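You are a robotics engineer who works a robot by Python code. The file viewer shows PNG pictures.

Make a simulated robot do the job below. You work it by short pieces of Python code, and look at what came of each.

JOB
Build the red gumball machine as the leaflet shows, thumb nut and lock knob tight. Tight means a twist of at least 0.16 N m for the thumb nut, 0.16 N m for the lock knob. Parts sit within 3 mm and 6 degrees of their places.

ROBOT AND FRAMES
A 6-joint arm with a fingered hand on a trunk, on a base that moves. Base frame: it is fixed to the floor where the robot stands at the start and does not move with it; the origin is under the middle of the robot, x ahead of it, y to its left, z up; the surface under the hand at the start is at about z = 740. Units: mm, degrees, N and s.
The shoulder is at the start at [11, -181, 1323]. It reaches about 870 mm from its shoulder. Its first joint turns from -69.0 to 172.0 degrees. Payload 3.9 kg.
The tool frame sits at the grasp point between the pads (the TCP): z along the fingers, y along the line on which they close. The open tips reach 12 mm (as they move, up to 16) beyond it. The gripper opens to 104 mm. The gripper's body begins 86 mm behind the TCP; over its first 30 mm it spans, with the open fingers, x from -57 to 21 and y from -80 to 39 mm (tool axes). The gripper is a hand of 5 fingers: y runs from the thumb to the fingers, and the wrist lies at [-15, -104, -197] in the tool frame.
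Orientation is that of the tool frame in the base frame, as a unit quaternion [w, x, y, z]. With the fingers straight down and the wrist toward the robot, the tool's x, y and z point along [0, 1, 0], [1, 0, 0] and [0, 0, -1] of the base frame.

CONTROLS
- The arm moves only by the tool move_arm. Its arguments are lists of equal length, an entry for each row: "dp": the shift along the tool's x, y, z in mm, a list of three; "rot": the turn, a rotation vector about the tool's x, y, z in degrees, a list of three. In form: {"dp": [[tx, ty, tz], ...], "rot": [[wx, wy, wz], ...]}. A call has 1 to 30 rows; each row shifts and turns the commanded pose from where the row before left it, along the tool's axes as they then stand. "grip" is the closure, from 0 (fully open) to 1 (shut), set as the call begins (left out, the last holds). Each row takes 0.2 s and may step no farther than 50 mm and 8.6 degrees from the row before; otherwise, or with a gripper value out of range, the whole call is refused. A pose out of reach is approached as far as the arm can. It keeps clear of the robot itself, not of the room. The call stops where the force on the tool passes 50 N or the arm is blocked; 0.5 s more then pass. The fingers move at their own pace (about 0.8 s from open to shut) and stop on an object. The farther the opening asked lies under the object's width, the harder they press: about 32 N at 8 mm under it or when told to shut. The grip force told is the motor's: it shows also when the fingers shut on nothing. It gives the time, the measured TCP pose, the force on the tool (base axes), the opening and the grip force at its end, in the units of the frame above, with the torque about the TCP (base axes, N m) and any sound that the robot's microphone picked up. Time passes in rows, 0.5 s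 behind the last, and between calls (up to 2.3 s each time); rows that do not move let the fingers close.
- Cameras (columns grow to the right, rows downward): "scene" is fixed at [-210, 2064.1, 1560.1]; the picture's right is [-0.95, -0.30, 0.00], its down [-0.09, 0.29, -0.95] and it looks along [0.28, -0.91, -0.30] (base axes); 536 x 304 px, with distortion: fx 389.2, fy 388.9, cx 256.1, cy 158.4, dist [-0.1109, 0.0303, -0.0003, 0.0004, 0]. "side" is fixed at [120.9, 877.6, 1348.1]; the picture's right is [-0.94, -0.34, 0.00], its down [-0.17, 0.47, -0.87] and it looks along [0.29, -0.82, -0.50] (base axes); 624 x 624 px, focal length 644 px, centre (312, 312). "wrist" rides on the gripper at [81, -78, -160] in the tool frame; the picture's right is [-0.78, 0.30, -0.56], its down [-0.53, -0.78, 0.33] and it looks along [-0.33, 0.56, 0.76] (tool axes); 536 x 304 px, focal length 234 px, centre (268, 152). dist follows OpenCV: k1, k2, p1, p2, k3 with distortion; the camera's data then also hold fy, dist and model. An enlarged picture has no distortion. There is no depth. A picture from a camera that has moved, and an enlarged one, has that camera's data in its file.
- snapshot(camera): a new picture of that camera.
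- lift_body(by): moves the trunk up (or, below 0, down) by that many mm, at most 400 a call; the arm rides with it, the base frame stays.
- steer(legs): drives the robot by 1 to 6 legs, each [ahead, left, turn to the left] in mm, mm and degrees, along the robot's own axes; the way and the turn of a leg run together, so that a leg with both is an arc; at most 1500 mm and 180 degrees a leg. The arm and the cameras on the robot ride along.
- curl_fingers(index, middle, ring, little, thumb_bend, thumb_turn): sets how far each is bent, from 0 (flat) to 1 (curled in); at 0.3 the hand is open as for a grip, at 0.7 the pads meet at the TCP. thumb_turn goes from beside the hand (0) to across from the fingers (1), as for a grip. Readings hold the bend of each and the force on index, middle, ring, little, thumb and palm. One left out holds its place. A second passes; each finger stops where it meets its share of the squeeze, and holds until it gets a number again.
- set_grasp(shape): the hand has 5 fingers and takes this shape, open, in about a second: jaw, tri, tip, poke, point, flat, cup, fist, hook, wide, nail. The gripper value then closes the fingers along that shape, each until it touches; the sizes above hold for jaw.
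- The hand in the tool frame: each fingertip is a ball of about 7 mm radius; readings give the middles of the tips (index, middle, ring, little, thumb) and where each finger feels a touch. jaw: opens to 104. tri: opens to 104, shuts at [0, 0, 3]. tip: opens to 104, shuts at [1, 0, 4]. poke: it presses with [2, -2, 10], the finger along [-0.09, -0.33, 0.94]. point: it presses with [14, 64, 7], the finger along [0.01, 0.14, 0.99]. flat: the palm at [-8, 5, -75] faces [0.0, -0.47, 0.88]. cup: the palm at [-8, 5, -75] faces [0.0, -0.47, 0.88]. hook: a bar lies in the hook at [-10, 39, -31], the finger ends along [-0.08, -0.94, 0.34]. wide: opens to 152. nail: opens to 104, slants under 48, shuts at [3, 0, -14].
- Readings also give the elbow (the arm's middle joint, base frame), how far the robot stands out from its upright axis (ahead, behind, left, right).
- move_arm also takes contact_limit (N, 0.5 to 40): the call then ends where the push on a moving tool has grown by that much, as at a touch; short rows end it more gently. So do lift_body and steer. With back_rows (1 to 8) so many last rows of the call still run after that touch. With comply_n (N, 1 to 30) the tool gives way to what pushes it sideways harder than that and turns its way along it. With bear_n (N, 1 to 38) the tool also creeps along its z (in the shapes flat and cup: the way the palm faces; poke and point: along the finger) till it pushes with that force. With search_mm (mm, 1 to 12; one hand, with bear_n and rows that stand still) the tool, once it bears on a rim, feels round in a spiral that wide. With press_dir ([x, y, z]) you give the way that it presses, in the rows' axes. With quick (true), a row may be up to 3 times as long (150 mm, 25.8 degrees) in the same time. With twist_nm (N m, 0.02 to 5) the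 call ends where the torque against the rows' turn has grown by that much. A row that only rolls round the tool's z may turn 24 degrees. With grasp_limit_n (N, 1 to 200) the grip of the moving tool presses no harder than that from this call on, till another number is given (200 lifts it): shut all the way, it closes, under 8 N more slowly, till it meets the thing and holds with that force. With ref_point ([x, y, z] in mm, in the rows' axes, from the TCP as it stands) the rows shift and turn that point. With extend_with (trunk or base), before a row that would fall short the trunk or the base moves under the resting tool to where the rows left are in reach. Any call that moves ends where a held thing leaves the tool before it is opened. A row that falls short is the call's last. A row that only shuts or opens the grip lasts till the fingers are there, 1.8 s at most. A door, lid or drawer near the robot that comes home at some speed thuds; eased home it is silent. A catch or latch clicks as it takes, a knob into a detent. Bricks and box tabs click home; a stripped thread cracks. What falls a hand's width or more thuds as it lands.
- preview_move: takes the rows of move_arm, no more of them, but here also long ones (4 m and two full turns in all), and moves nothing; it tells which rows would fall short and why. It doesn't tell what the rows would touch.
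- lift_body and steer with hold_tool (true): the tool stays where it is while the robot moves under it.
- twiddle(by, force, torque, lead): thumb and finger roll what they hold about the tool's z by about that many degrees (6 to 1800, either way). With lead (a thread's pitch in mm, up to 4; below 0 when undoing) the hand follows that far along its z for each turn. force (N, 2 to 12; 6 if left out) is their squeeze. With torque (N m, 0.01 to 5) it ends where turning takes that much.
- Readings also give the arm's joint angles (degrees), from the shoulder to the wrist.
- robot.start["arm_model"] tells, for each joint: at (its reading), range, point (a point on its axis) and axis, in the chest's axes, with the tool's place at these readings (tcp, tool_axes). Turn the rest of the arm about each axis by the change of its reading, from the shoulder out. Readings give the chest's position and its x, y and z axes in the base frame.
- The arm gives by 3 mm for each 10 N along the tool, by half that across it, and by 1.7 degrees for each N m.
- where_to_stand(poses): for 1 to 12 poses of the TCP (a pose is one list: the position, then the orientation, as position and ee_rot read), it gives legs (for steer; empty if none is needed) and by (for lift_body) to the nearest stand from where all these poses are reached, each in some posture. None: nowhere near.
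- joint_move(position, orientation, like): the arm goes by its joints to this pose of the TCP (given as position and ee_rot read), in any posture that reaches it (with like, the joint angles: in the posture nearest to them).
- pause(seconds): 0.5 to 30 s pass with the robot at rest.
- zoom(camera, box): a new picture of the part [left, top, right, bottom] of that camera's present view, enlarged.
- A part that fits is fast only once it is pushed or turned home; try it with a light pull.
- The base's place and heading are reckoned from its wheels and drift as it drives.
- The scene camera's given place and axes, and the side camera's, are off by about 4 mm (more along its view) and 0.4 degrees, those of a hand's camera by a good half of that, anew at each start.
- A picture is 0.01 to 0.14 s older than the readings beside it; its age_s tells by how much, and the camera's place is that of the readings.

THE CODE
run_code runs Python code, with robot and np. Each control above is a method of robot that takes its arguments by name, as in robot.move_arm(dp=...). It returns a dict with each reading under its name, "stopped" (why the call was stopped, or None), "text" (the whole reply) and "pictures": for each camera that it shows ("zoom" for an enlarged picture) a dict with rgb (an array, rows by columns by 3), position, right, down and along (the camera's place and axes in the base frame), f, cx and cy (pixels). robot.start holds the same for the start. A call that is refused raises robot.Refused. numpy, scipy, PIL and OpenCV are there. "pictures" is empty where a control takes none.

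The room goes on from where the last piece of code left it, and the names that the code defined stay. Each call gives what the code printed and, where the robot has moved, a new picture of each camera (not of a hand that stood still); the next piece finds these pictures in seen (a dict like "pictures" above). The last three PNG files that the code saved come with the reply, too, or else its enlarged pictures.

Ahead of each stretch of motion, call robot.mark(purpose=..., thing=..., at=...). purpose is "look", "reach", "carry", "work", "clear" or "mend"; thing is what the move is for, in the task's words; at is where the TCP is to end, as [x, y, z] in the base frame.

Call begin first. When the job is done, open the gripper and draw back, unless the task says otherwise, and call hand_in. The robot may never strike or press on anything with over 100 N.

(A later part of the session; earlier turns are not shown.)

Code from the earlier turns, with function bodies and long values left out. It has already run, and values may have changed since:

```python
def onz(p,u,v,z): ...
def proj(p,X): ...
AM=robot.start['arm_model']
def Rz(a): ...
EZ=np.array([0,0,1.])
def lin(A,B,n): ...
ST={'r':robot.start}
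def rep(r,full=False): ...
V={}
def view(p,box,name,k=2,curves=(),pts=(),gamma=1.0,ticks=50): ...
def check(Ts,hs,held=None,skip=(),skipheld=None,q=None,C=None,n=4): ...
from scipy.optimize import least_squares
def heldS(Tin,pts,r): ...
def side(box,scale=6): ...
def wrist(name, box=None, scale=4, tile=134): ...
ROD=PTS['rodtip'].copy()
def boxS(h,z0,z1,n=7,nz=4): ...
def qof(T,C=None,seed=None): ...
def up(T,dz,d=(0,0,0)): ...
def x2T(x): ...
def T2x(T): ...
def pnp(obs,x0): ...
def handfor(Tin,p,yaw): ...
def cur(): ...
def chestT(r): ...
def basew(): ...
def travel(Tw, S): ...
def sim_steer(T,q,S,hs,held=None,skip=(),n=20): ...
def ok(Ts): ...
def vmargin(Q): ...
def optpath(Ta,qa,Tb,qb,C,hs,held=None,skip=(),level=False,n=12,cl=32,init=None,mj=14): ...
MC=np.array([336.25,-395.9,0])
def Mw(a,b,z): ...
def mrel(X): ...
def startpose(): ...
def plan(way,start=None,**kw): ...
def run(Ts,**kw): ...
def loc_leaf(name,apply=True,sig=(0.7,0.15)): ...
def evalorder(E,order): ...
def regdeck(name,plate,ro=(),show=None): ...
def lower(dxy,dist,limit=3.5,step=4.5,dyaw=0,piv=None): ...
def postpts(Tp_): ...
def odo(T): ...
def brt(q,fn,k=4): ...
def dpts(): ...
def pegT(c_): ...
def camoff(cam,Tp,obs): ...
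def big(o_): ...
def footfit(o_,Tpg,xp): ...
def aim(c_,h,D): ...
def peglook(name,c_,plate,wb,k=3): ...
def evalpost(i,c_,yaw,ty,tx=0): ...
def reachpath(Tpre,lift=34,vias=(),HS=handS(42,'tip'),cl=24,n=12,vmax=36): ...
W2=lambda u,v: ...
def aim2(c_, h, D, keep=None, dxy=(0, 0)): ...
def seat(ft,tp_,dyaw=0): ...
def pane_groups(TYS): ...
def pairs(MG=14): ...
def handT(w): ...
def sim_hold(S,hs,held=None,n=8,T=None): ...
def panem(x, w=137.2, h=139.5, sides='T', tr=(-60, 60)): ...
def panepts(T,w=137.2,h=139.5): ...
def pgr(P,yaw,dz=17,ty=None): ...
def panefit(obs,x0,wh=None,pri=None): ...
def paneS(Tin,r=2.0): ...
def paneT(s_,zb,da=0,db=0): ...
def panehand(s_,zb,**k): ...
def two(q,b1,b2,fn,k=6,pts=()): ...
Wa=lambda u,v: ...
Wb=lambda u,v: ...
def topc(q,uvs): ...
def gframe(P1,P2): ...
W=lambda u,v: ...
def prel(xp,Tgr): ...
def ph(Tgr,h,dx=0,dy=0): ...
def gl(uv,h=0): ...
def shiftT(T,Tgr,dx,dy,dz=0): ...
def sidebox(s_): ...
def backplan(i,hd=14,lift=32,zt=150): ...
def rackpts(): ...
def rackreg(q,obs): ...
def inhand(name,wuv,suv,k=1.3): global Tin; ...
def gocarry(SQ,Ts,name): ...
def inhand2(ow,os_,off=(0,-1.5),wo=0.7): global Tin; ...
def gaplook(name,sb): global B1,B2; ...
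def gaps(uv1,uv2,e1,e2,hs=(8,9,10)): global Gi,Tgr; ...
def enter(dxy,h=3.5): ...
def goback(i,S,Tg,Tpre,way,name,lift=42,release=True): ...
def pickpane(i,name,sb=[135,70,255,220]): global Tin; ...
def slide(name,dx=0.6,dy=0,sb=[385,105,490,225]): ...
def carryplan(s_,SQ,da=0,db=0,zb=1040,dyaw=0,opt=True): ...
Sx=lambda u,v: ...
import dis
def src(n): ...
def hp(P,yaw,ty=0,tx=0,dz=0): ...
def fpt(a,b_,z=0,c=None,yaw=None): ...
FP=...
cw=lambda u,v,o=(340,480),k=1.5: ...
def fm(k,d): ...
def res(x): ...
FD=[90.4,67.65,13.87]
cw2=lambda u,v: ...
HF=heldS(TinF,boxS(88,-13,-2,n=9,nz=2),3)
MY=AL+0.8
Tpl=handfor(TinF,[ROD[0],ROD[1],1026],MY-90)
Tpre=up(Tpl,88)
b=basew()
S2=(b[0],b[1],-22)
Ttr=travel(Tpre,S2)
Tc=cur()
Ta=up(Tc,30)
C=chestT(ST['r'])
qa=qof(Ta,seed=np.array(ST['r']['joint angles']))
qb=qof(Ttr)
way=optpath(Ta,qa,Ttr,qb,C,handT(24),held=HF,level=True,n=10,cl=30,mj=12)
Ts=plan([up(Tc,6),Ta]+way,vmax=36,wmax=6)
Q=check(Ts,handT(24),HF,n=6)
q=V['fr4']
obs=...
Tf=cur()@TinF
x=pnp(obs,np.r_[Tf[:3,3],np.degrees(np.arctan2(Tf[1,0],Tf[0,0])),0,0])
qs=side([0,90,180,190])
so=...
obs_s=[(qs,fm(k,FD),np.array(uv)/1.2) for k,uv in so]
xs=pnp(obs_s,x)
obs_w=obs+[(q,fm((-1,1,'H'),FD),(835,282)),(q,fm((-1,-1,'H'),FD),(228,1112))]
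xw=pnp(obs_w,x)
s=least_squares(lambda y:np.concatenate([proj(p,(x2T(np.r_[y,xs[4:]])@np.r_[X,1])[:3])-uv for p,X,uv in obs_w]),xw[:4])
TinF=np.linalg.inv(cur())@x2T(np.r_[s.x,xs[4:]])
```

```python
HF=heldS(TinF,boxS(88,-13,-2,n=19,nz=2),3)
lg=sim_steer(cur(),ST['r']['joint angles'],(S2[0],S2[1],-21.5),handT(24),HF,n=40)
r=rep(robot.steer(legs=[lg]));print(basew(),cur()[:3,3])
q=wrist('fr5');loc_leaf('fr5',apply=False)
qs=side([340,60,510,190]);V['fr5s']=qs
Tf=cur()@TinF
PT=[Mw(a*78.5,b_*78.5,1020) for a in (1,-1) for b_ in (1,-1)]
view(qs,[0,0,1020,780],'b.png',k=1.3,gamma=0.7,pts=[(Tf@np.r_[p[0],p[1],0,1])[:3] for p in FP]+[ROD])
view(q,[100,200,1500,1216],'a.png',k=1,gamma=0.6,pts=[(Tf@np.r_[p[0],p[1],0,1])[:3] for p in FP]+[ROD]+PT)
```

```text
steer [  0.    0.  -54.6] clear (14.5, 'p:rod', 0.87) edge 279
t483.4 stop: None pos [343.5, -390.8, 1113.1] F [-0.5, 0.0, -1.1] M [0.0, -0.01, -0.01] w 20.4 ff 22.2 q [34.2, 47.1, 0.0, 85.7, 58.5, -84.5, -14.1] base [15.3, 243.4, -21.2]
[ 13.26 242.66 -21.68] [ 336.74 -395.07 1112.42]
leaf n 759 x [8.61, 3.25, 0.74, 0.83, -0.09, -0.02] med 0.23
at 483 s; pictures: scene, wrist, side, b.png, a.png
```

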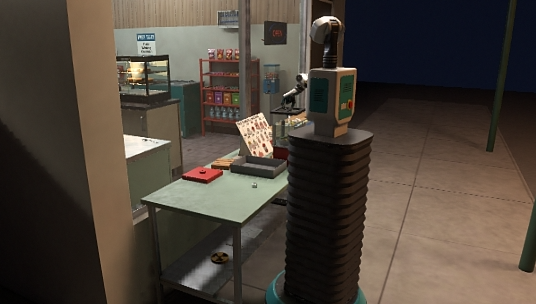

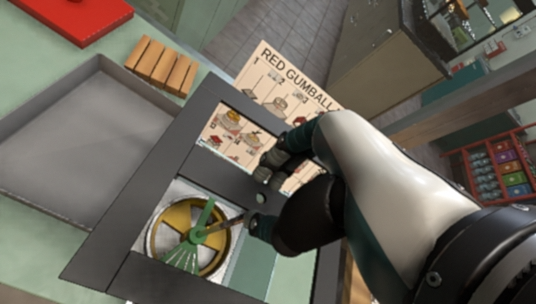

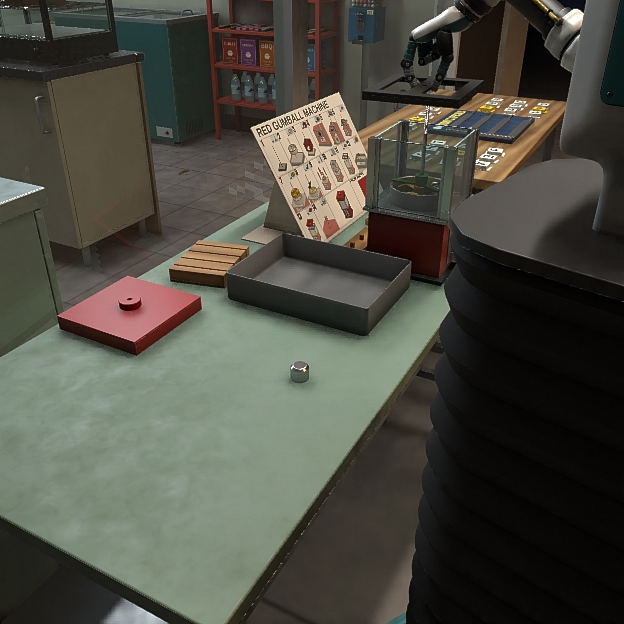

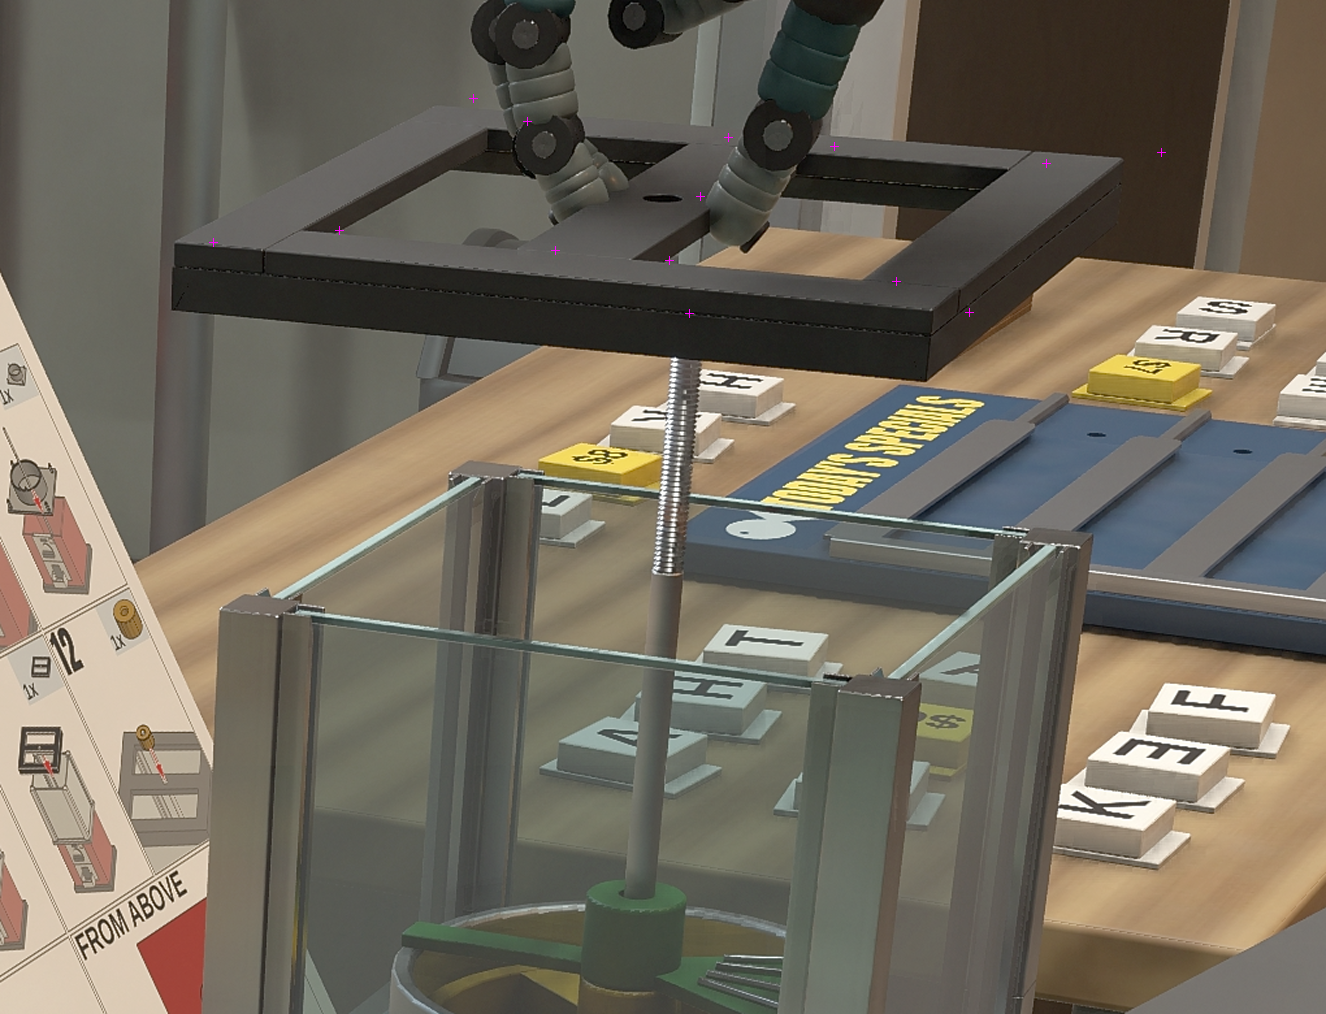

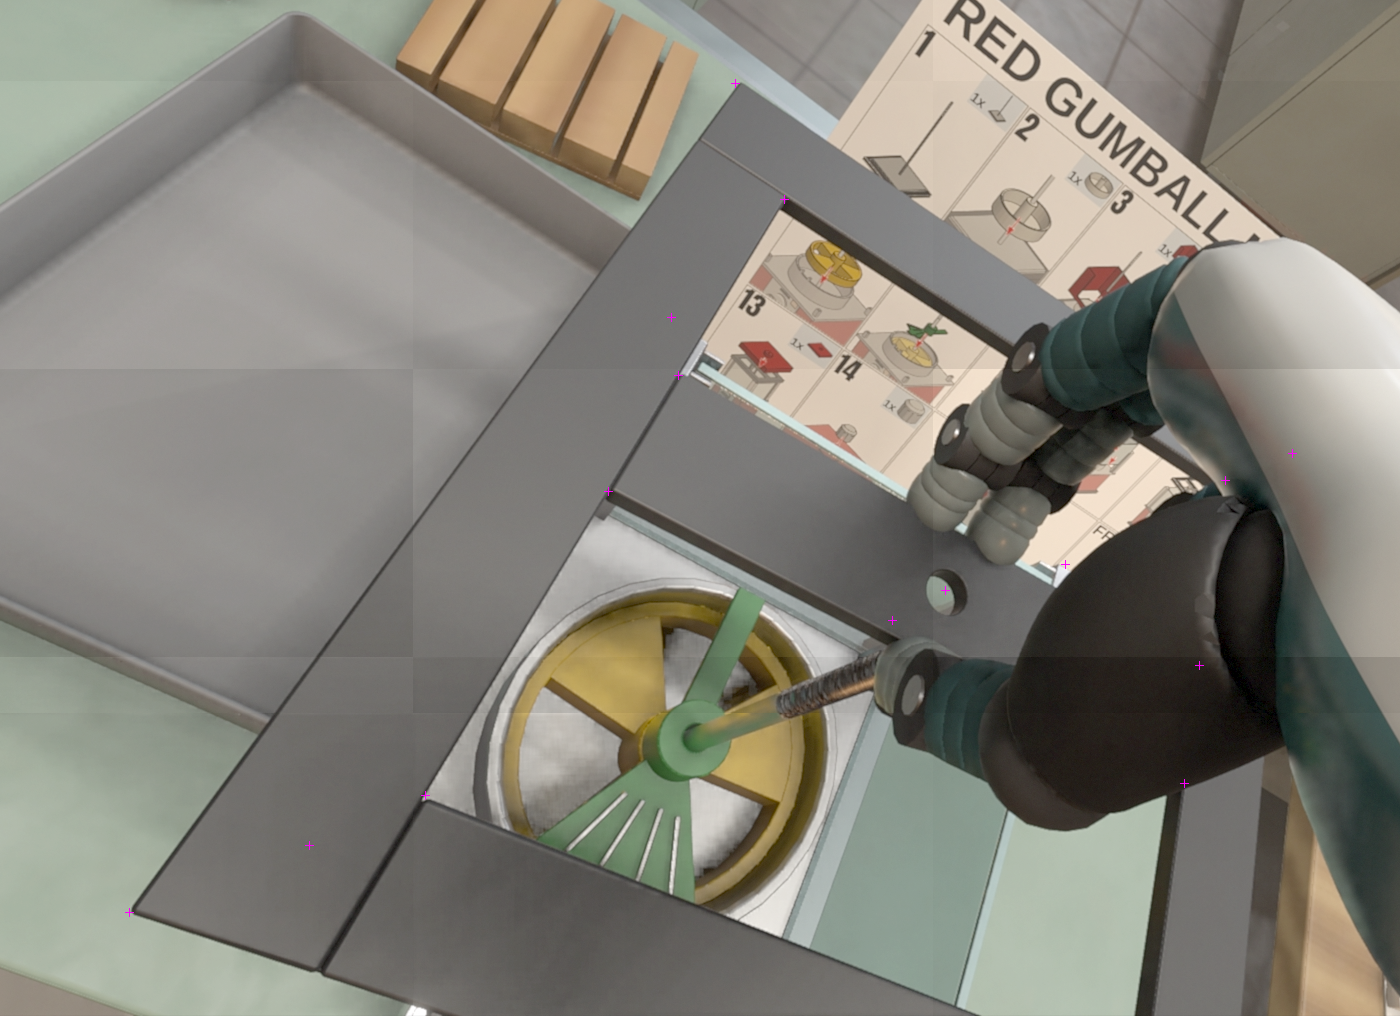

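```python
loc_leaf('fr5',apply=True)
q=V['fr5'];Tf=cur()@TinF;print(T2x(Tf))
def rodl(z0=930,z1=1083.7): return np.array([np.r_[ROD[:2],z] for z in np.linspace(z0,z1,5)])
def rodedges(cam,z0=960,z1=1083.7,r=4):
    d=np.r_[ROD[:2]-cam['position'][:2],0];d/=np.linalg.norm(d);n=np.cross(EZ,d)
    return [rodl(z0,z1)+n*r,rodl(z0,z1)-n*r]
def sq(h,z,c=MC,yaw=MY): return np.array([np.r_[c[:2],z]+Rz(yaw)@[a*h,b_*h,0] for a,b_ in [(1,1),(1,-1),(-1,-1),(-1,1),(1,1)]])
view(qs,[0,0,1020,780],'b.png',k=1.3,gamma=0.7,pts=[(Tf@np.r_[p[0],p[1],0,1])[:3] for p in FP]+[ROD],curves=rodedges(qs)+[sq(86.3,1020.1)])
view(q,[700,480,1250,1030],'a.png',k=2.4,gamma=0.6,pts=[(Tf@np.r_[p[0],p[1],0,1])[:3] for p in FP]+[ROD]+PT,curves=rodedges(q)+[sq(78.5,1020.1)])
```

```text
leaf n 759 x [8.61, 3.25, 0.74, 0.83, -0.09, -0.02] med 0.23
[ 344.09 -391.13 1111.58  -95.59   -1.67    0.32]
at 483 s; pictures: b.png, a.png
```

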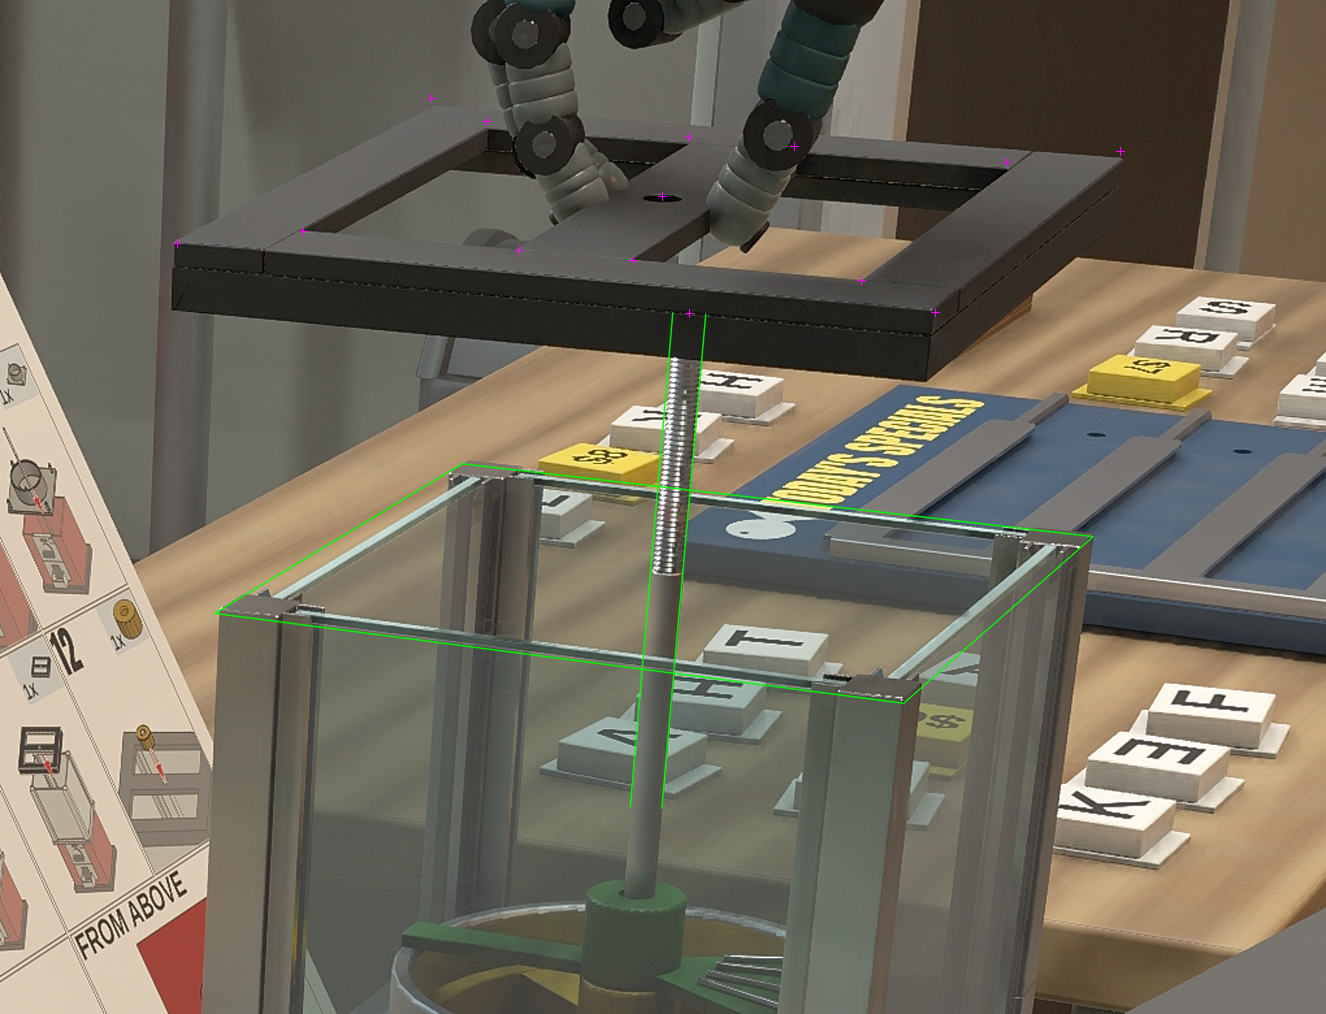

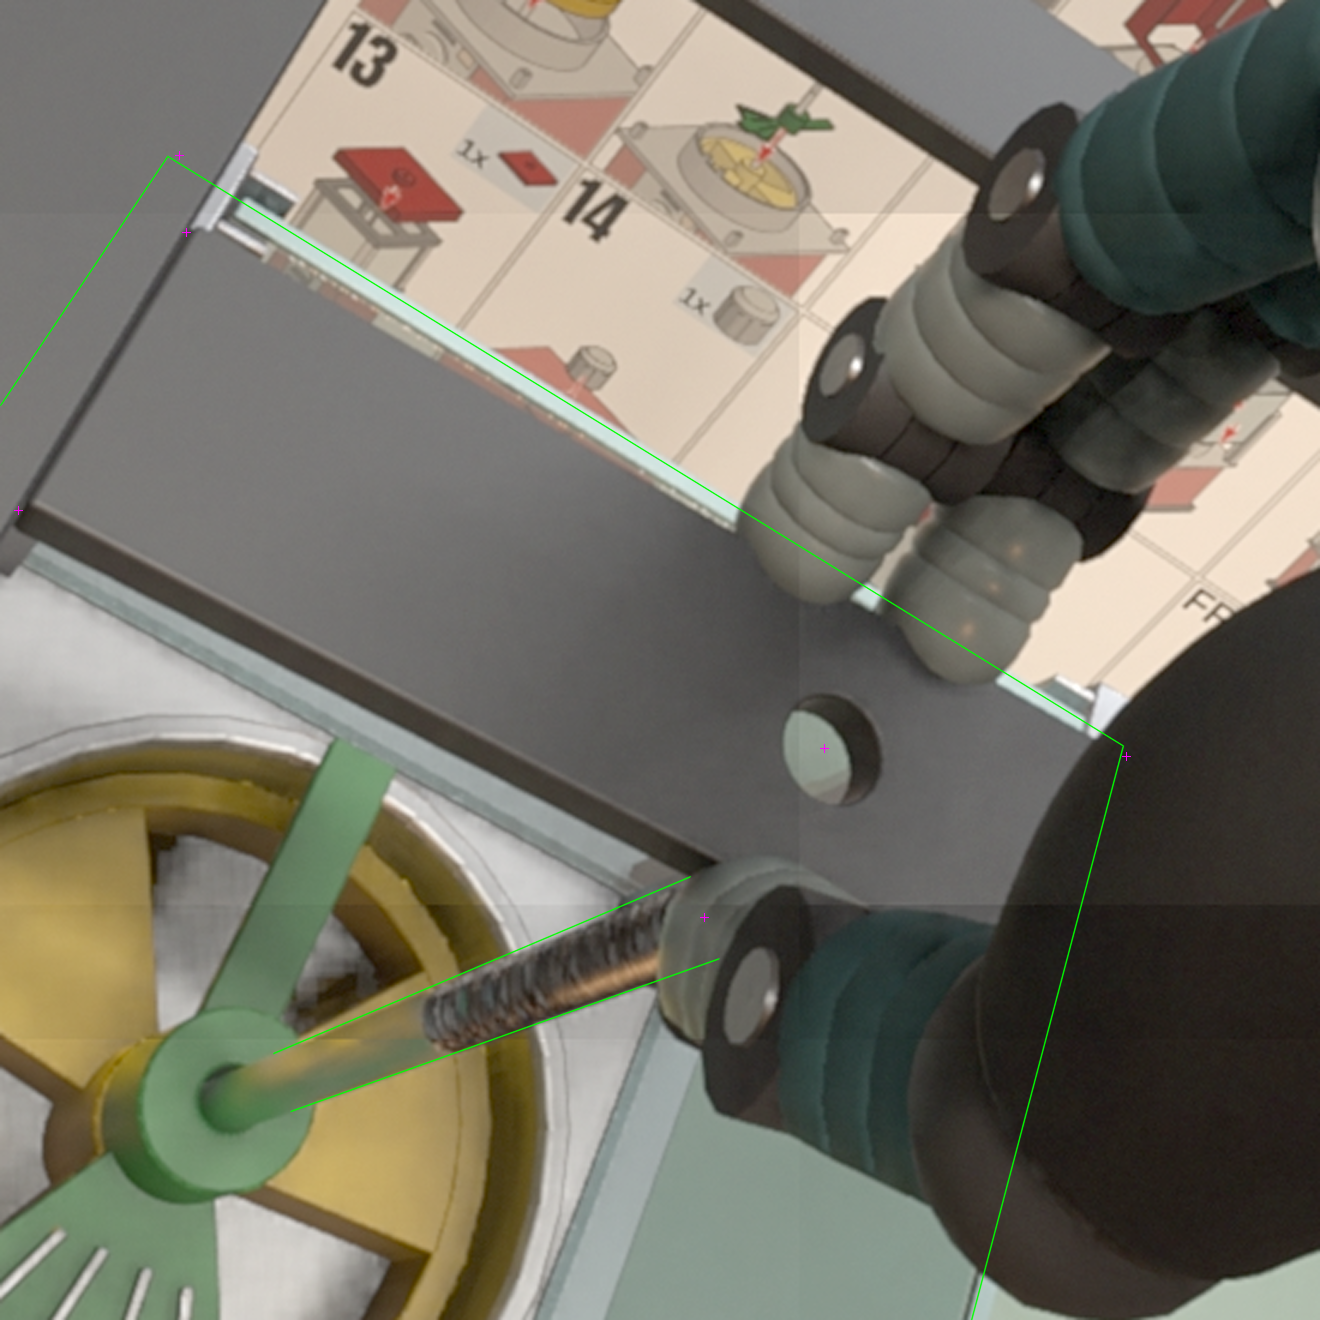

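```python
so=[((1,-1,'H'),(1122,157)),((1,1,'H'),(434,106)),((-1,-1,'H'),(934,311)),((-1,1,'H'),(175,244)),((1,1,'I'),(488,129)),((1,-1,'I'),(1009,169)),((-1,-1,'I'),(862,280)),((0,0,'H'),(662,198))]
xs=pnp([(qs,fm(k,FD),np.array(uv)/1.3) for k,uv in so],T2x(Tf))
hw=onz(q,700+832/2.4,480+749/2.4,1111.2);print(hw)
xf=T2x(Tf);xf[:3]=[(hw[0]+xf[0])/2,(hw[1]+xf[1])/2,1111.2];xf[4:]=xs[4:];print(xf)
TinF=np.linalg.inv(cur())@x2T(xf)
RODc=np.array([336.1,-396.2])
T1=handfor(TinF,[*RODc,1093.5],MY-90)
Ts=plan([up(T1,8),T1],vmax=14,wmax=2);check(Ts,handT(24))
r=run(Ts)
q=wrist('fr6');qs=side([340,60,510,190]);V['fr6s']=qs;Tf=cur()@TinF;print(T2x(Tf));loc_leaf('fr6',apply=False)
view(qs,[0,0,1020,780],'b.png',k=1.3,gamma=0.7,pts=[(Tf@np.r_[p[0],p[1],0,1])[:3] for p in FP]+[ROD],curves=rodedges(qs)+[sq(86.3,1020.1)])
view(q,[850,640,1150,940],'a.png',k=4,gamma=0.6,pts=[(Tf@np.r_[p[0],p[1],0,1])[:3] for p in FP]+[ROD]+PT,curves=rodedges(q)+[sq(78.5,1020.1)])
```

```text
pnp [343.91, -390.56, 1110.97, -95.92, -1.04, 0.46] 1.1
[ 344.48 -392.03 1111.2 ]
[ 344.28 -391.58 1111.2   -95.59   -1.04    0.46]
Traceback (most recent call last):
  File "code28", line 41, in check
    Q,E=track(Ts,ST['r']['joint angles'] if q is None else q,C)
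        ~~~~~^^^^^^^^^^^^^^^^^^^^^^^^^^^^^^^^^^^^^^^^^^^^^^^^^^
  File "code20", line 57, in track
    q,e=ik(Ci@T,q,25);Q.append(q.copy());E.append(e)
        ~~^^^^^^^^^^^
  File "code12", line 30, in ik
    T,P,A=fk(q,True)
          ~~^^^^^^^^
  File "code12", line 14, in fk
    pts.append(T[:3,:3]@PT[i]+T[:3,3]);axs.append(T[:3,:3]@AX[i])
                        ~~^^^
IndexError: list index out of range
at 483 s; pictures: none, as the robot has not moved
```

```python
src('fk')
mine='FH FYAW hp st G M sta b NUT LID KNOB yaws Tc S1 S2 TpreF Ttr Ta C qa qb way Ts Q r q q0 qs FP fpt cw ow os_ fm res s D Tg FD cw2 obs Tf0 TinF HF MY Tpl Tpre Cs x so xs xw PT rodl rodedges sq hw xf RODc T1 both ok_ c i k m g j h S n f xy ty tx best lg'.split()
import types
def gl(co):
    o={i.argval for i in dis.get_instructions(co) if i.opname=='LOAD_GLOBAL'}
    for c_ in co.co_consts:
        if hasattr(c_,'co_name'): o|=gl(c_)
    return o
for nm,fn in list(globals().items()):
    if isinstance(fn,types.FunctionType) and fn.__code__.co_filename.startswith('code'):
        u=gl(fn.__code__)&set(mine)
        if u: print(nm,fn.__code__.co_filename,u)
print(robot.start['arm_model'])
import linecache
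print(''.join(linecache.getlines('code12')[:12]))
```

```text
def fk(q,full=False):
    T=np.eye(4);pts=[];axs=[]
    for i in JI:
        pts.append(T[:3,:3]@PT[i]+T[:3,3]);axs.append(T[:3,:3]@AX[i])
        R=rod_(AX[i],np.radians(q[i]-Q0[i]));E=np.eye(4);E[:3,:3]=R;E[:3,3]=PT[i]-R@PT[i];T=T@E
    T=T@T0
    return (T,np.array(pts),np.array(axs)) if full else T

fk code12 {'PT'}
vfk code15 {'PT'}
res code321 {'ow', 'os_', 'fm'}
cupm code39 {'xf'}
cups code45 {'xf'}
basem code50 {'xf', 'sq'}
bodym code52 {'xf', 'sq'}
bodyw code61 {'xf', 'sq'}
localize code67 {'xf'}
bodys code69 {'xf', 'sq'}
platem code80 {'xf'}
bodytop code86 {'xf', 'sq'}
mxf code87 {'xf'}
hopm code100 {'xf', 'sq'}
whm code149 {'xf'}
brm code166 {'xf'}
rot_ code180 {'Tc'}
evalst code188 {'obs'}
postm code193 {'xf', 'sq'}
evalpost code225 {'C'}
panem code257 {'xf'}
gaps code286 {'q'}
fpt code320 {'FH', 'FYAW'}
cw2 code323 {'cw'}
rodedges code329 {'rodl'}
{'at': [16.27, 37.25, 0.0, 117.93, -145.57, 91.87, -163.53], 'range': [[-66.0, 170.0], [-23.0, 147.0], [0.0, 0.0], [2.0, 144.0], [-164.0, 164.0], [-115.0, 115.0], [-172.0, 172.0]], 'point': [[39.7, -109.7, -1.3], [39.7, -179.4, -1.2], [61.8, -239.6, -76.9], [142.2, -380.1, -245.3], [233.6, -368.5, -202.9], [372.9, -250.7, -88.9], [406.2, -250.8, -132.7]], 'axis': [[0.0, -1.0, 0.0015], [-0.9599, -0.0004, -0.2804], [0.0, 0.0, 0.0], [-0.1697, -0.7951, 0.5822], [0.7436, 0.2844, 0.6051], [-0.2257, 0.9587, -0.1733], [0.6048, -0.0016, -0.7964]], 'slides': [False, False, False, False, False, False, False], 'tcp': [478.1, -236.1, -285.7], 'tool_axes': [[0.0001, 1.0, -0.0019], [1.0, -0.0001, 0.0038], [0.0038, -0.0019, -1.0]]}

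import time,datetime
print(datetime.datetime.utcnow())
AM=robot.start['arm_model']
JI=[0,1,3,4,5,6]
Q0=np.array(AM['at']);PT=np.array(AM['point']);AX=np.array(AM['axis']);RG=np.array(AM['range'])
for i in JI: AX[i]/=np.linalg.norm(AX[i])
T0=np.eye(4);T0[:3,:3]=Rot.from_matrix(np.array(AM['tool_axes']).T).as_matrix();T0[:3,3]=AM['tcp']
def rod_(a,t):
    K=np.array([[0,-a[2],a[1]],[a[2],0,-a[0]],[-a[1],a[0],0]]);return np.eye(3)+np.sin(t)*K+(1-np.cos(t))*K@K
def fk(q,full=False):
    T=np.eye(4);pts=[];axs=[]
at 483 s; pictures: none, as the robot has not moved
```

```python
PTOP=PT;PT=np.array(AM['point'])
sqw=sq;rodl_=rodl
# restore the two small helpers I shadowed
for cn in ['code%d'%i for i in range(1,60)]:
    L_=linecache.getlines(cn)
    for i,l in enumerate(L_):
        if l.startswith('def xf(') or l.startswith('def sq('):
            j=i+1
            while j<len(L_) and L_[j].startswith(' '): j+=1
            exec(''.join(L_[i:j]),globals());print(cn,''.join(L_[i:j]))
Ts=plan([up(T1,8),T1],vmax=14,wmax=2);check(Ts,handT(24))
r=run(Ts)
q=wrist('fr6');qs=side([340,60,510,190]);V['fr6s']=qs;Tf=cur()@TinF;print(T2x(Tf));loc_leaf('fr6',apply=False)
def fpts(Tf): return [(Tf@np.r_[p[0],p[1],0,1])[:3] for p in FP]
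view(qs,[0,0,1020,780],'b.png',k=1.3,gamma=0.7,pts=fpts(Tf)+[ROD],curves=rodedges(qs)+[sqw(86.3,1020.1)])
view(q,[850,640,1150,940],'a.png',k=4,gamma=0.6,pts=fpts(Tf)+[ROD]+PTOP,curves=rodedges(q)+[sqw(78.5,1020.1)])
```

```text
code39 def xf(XX,R,p): return XX[0]@R.T+p,XX[1]@R.T+p

code50 def sq(h,z,sides,n=25):
    # sides: dict side-> (t0,t1) along the side, in mm from its middle. 'F': -x, 'B': +x, 'L': +y, 'R': -y
    Ls=[]
    for s_,(a,b) in sides:
        A,B={'F':([-h,a,z],[-h,b,z]),'B':([h,a,z],[h,b,z]),'L':([a,h,z],[b,h,z]),'R':([a,-h,z],[b,-h,z])}[s_]
        Ls.append(line(A,B,n,0,1))
    return cat(*Ls)

rows 3 ikerr 0.0 margin 31 maxstep 2 min|q6| 81 qend [ 31.  49.  85.  61. -81. -13.] [(9.1, 'h:rod', 3), (83.1, 'h:gB', 3), (85.5, 'h:gF', 3), (90.6, 'h:gR', 3)]
t484.9 stop: None pos [335.2, -395.0, 1096.3] F [-0.1, 0.2, -1.7] M [0.02, -0.02, -0.01] w 20.4 ff 22.2 q [30.2, 49.3, 0.0, 86.2, 60.9, -80.2, -12.8] base [15.4, 243.4, -21.2]
  err [-0.66  1.14  1.25] [-0.21, -0.28, 0.01]
[ 335.45 -395.07 1094.75  -97.16   -0.21   -0.28]
leaf n 871 x [-0.01, -0.28, 0.19, -0.08, -0.04, 0.03] med 0.21
at 485 s; pictures: scene, wrist, side, b.png, a.png
```

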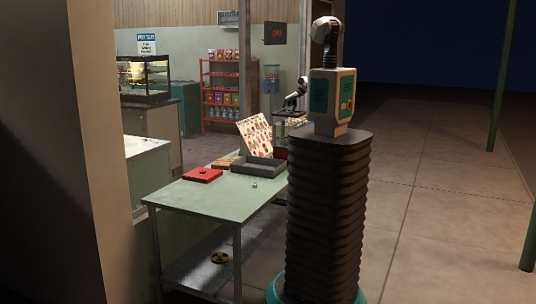

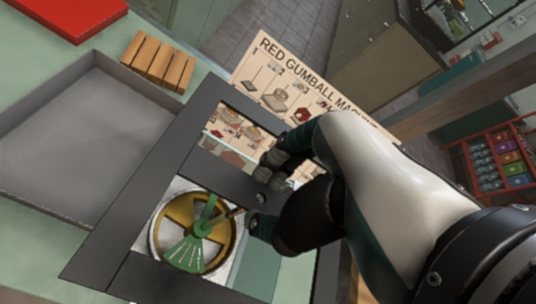

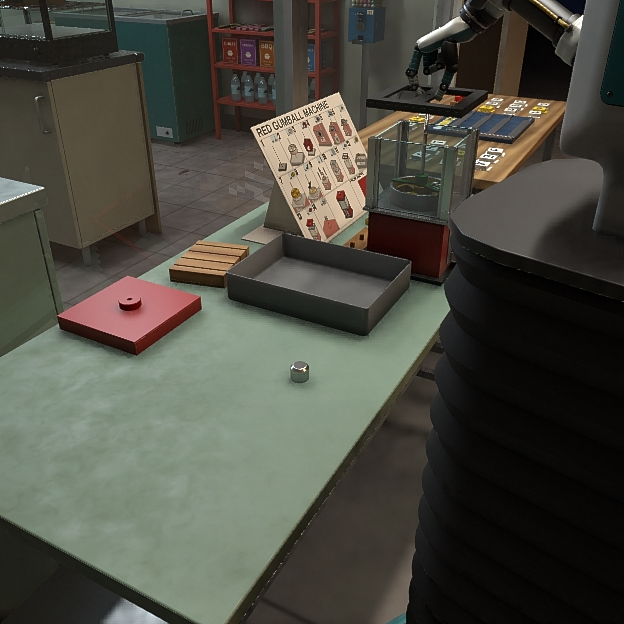

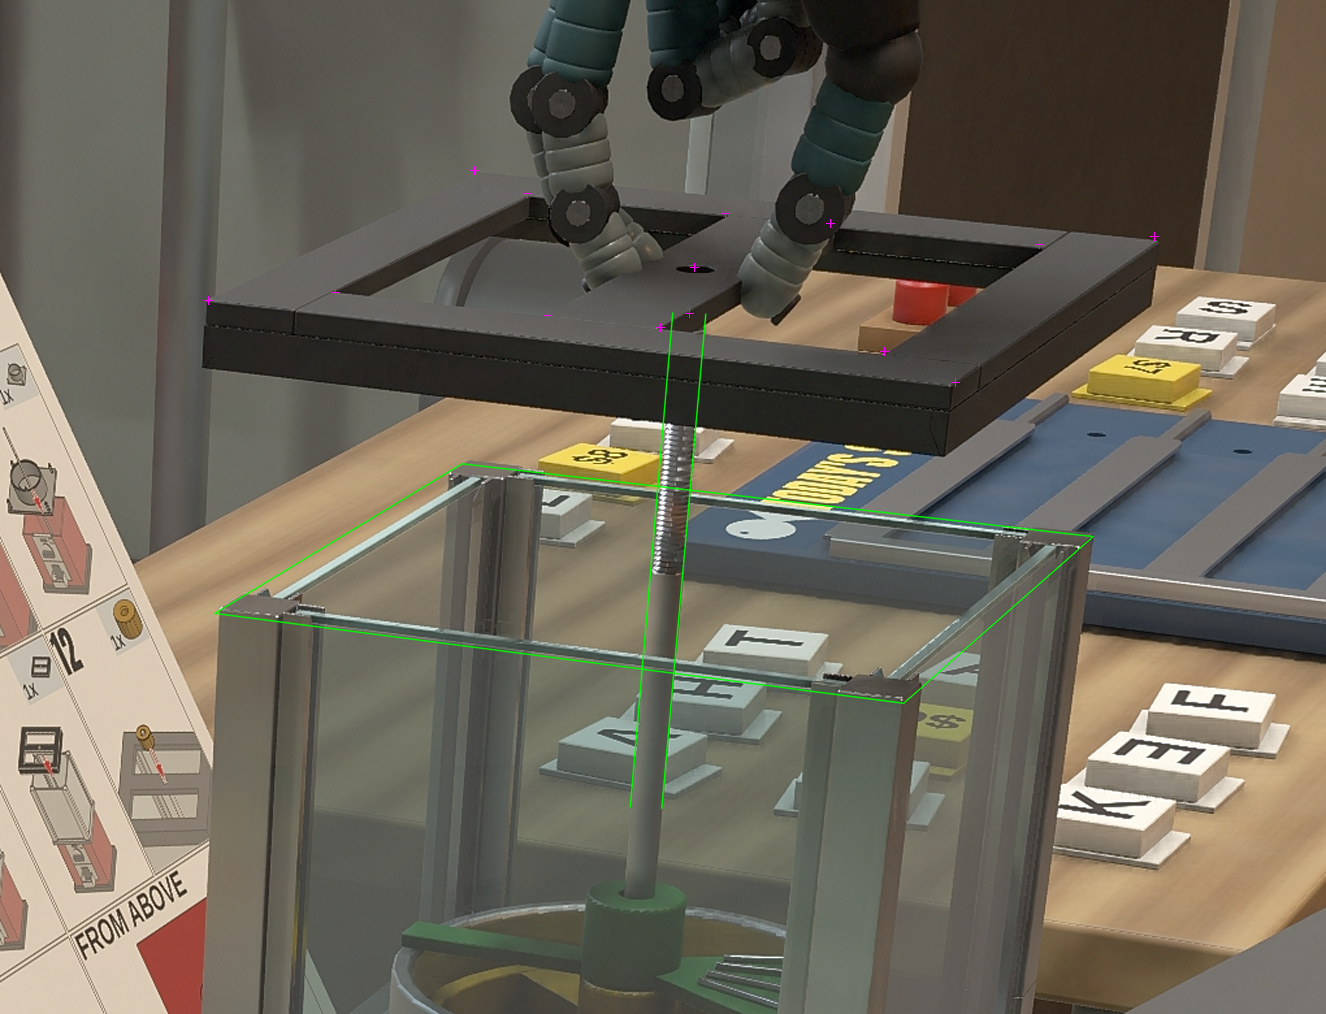

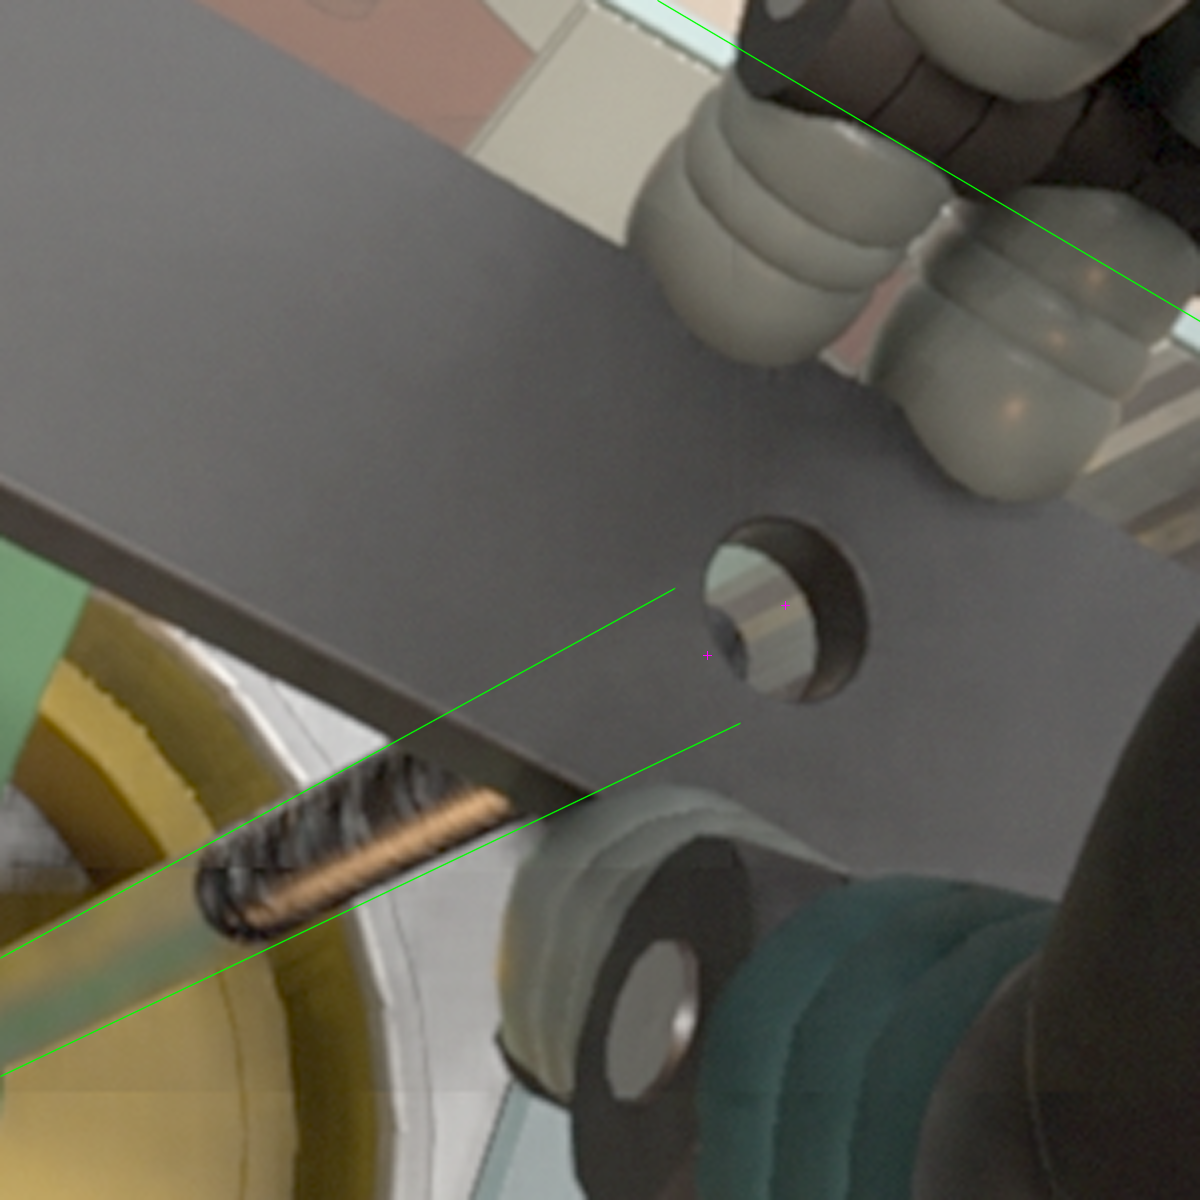

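```python
RODc=np.array([336.1,-395.7])
T2=handfor(TinF,[*RODc,1078],MY-90)
r=run([cur(),up(T2,13),up(T2,9),up(T2,4.5),T2],contact_limit=3)
if not r['stopped']:
    T3=handfor(TinF,[*RODc,1040],MY-90)
    r=run([startpose()]+lin(T2,T3,6),contact_limit=5)
q=wrist('fr7');qs=side([340,80,510,210]);V['fr7s']=qs;Tf=cur()@TinF;print(T2x(Tf));loc_leaf('fr7',apply=False)
view(qs,[0,0,1020,780],'b.png',k=1.3,gamma=0.7,pts=fpts(Tf)+[ROD],curves=rodedges(qs)+[sqw(86.3,1020.1)])
view(q,[100,200,1500,1216],'a.png',k=1,gamma=0.6,pts=fpts(Tf)+[ROD]+PTOP,curves=[sqw(78.5,1020.1)])
```

```text
t486.2 stop: None pos [337.2, -394.6, 1077.9] F [-1.0, 0.0, -1.3] M [0.02, -0.02, 0.0] w 21.0 ff 21.3 q [29.8, 47.9, 0.0, 84.5, 59.9, -79.6, -14.1] base [15.4, 243.4, -21.2]
  err [ 1.54  0.29 -1.16] [0.23, 0.34, -0.01]
t488.0 stop: None pos [336.8, -395.5, 1041.5] F [0.5, 1.2, -2.0] M [-0.01, 0.02, 0.0] w 21.1 ff 21.8 q [26.8, 46.3, 0.0, 82.5, 59.0, -75.1, -16.6] base [15.4, 243.4, -21.2]
  err [ 0.64 -0.28  0.31] [-0.11, 0.07, 0.13]
[ 336.74 -395.98 1040.31  -97.03   -0.11    0.07]
leaf n 1094 x [-0.97, -0.0, 0.06, -0.16, -0.15, 0.04] med 0.21
at 488 s; pictures: scene, wrist, side, b.png, a.png
```

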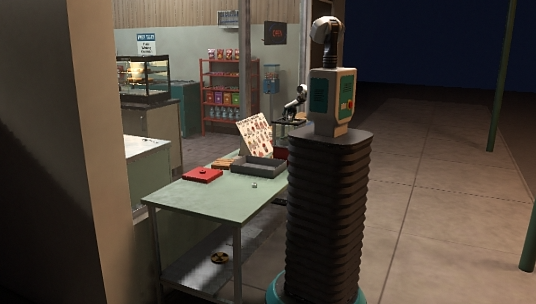

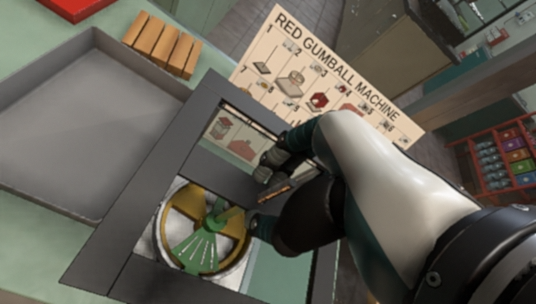

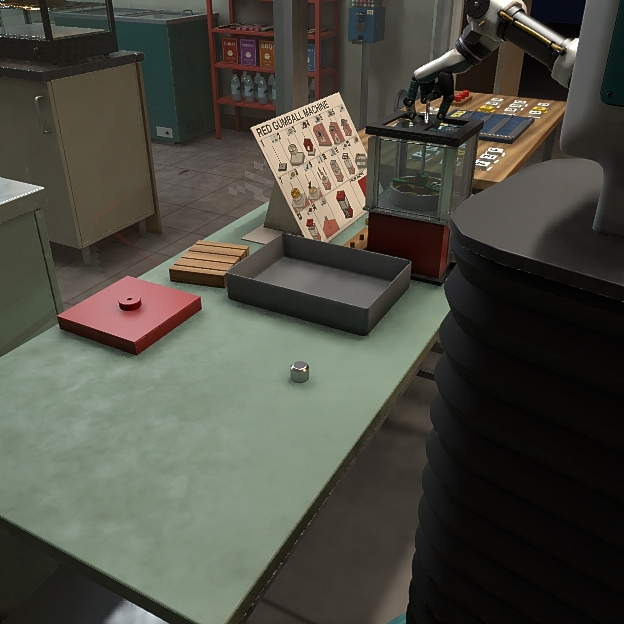

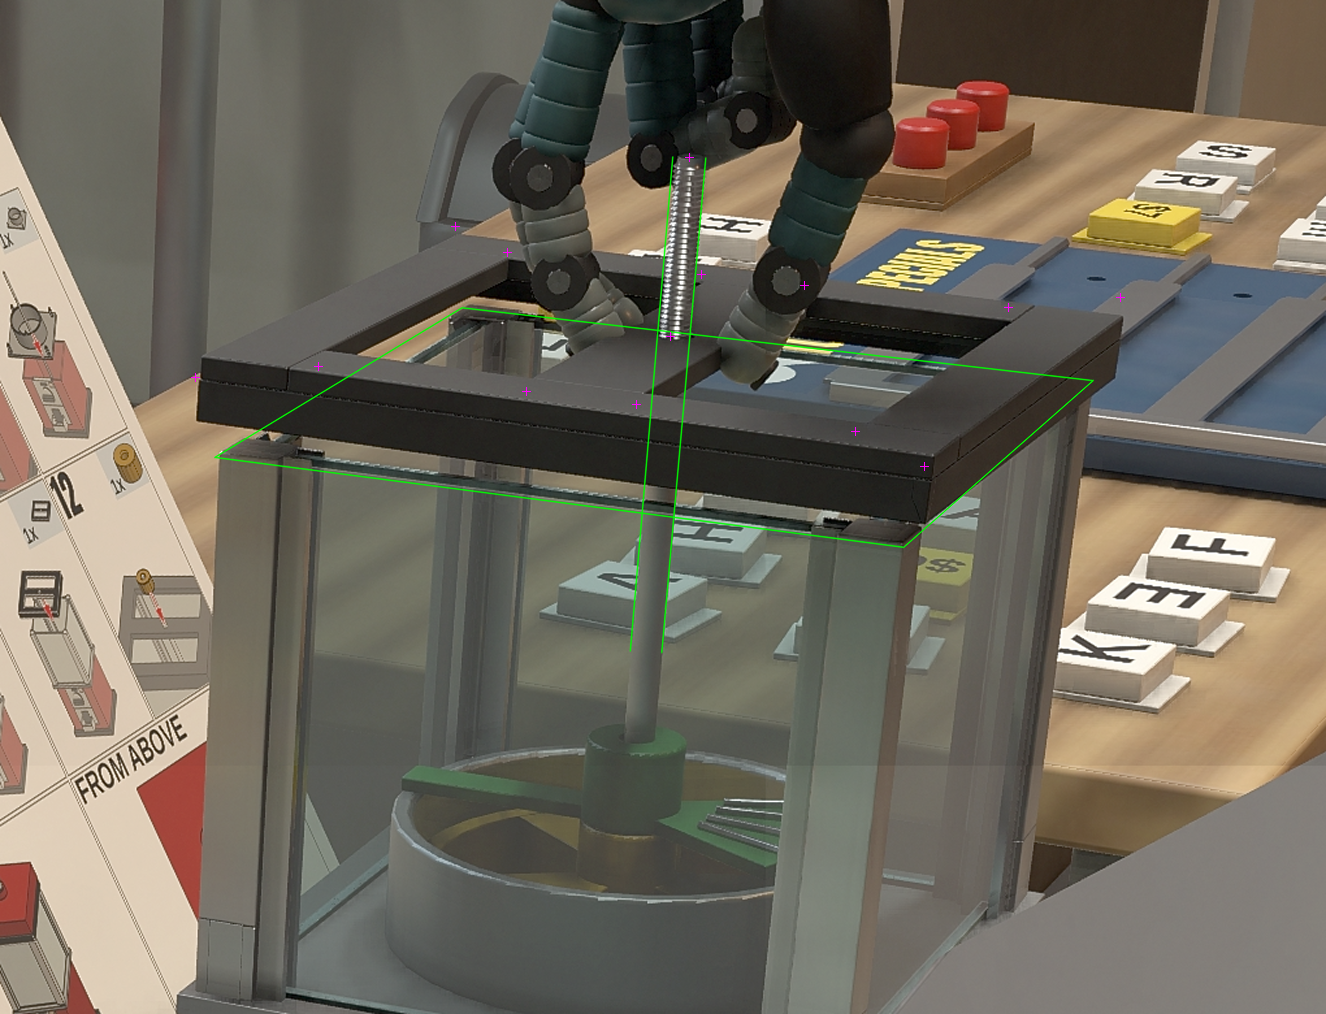

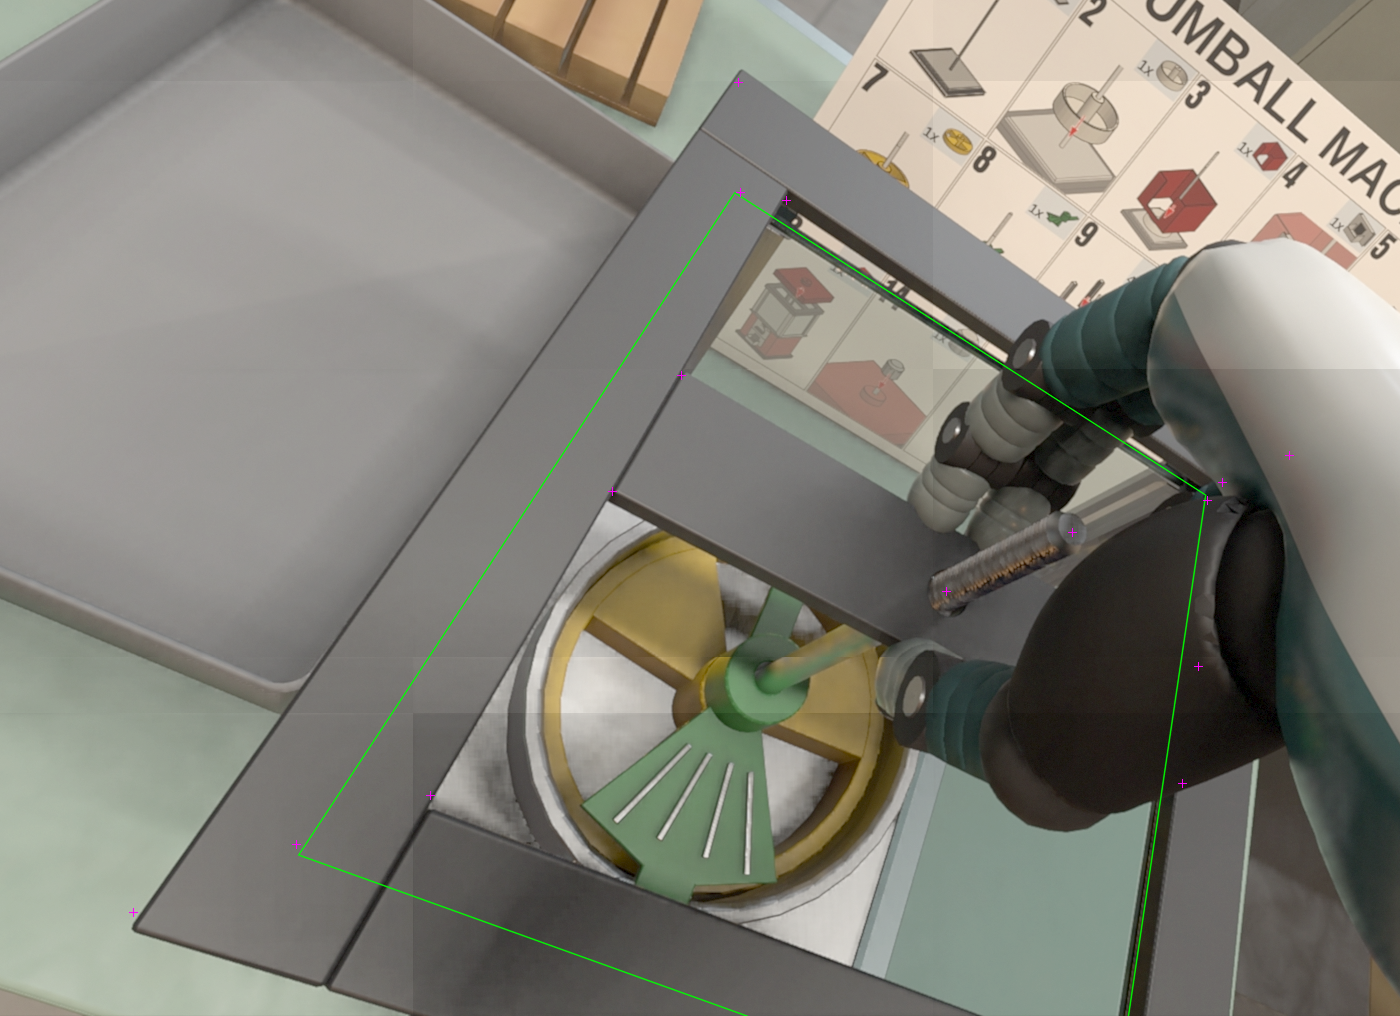

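```python
so=[((1,-1,'H'),(1122,314)),((-1,-1,'H'),(934,457)),((-1,1,'H'),(202,358)),((1,1,'I'),(508,259)),((1,-1,'I'),(1008,320)),((-1,-1,'I'),(864,421)),((-1,1,'I'),(323,352)),((-1,1,'B'),(533,378)),((-1,-1,'B'),(643,392)),((0,0,'H'),(671,337))]
obs_s=[(qs,fm(k,FD),np.array(uv)/1.3) for k,uv in so]
xs=pnp(obs_s,T2x(Tf))
wo=[((-1,1,'H'),(741,69)),((-1,-1,'H'),(132,929)),((-1,1,'I'),(788,190)),((-1,-1,'I'),(431,810)),((-1,1,'B'),(684,371)),((-1,-1,'B'),(613,492))]
obs_w=[(q,fm(k,FD),np.array(uv)+[100,200]) for k,uv in wo]
xw=pnp(obs_w,T2x(Tf))
# post tops in the side view for the machine's yaw
po=[((1,1),(219,454)),((-1,1),(906,543))]
for (a,b_),uv in po: print(mrel(onz(qs,uv[0]/1.3,uv[1]/1.3,1020.1)))
```

```text
pnp [336.1, -397.33, 1040.29, -96.63, 2.02, -0.91] 2.4
pnp [336.27, -396.36, 1041.73, -96.36, 1.17, -1.16] 2.7
[  85.4   84.2 1020.1]
[ -86.9   81.3 1020.1]
at 488 s; pictures: none, as the robot has not moved
```

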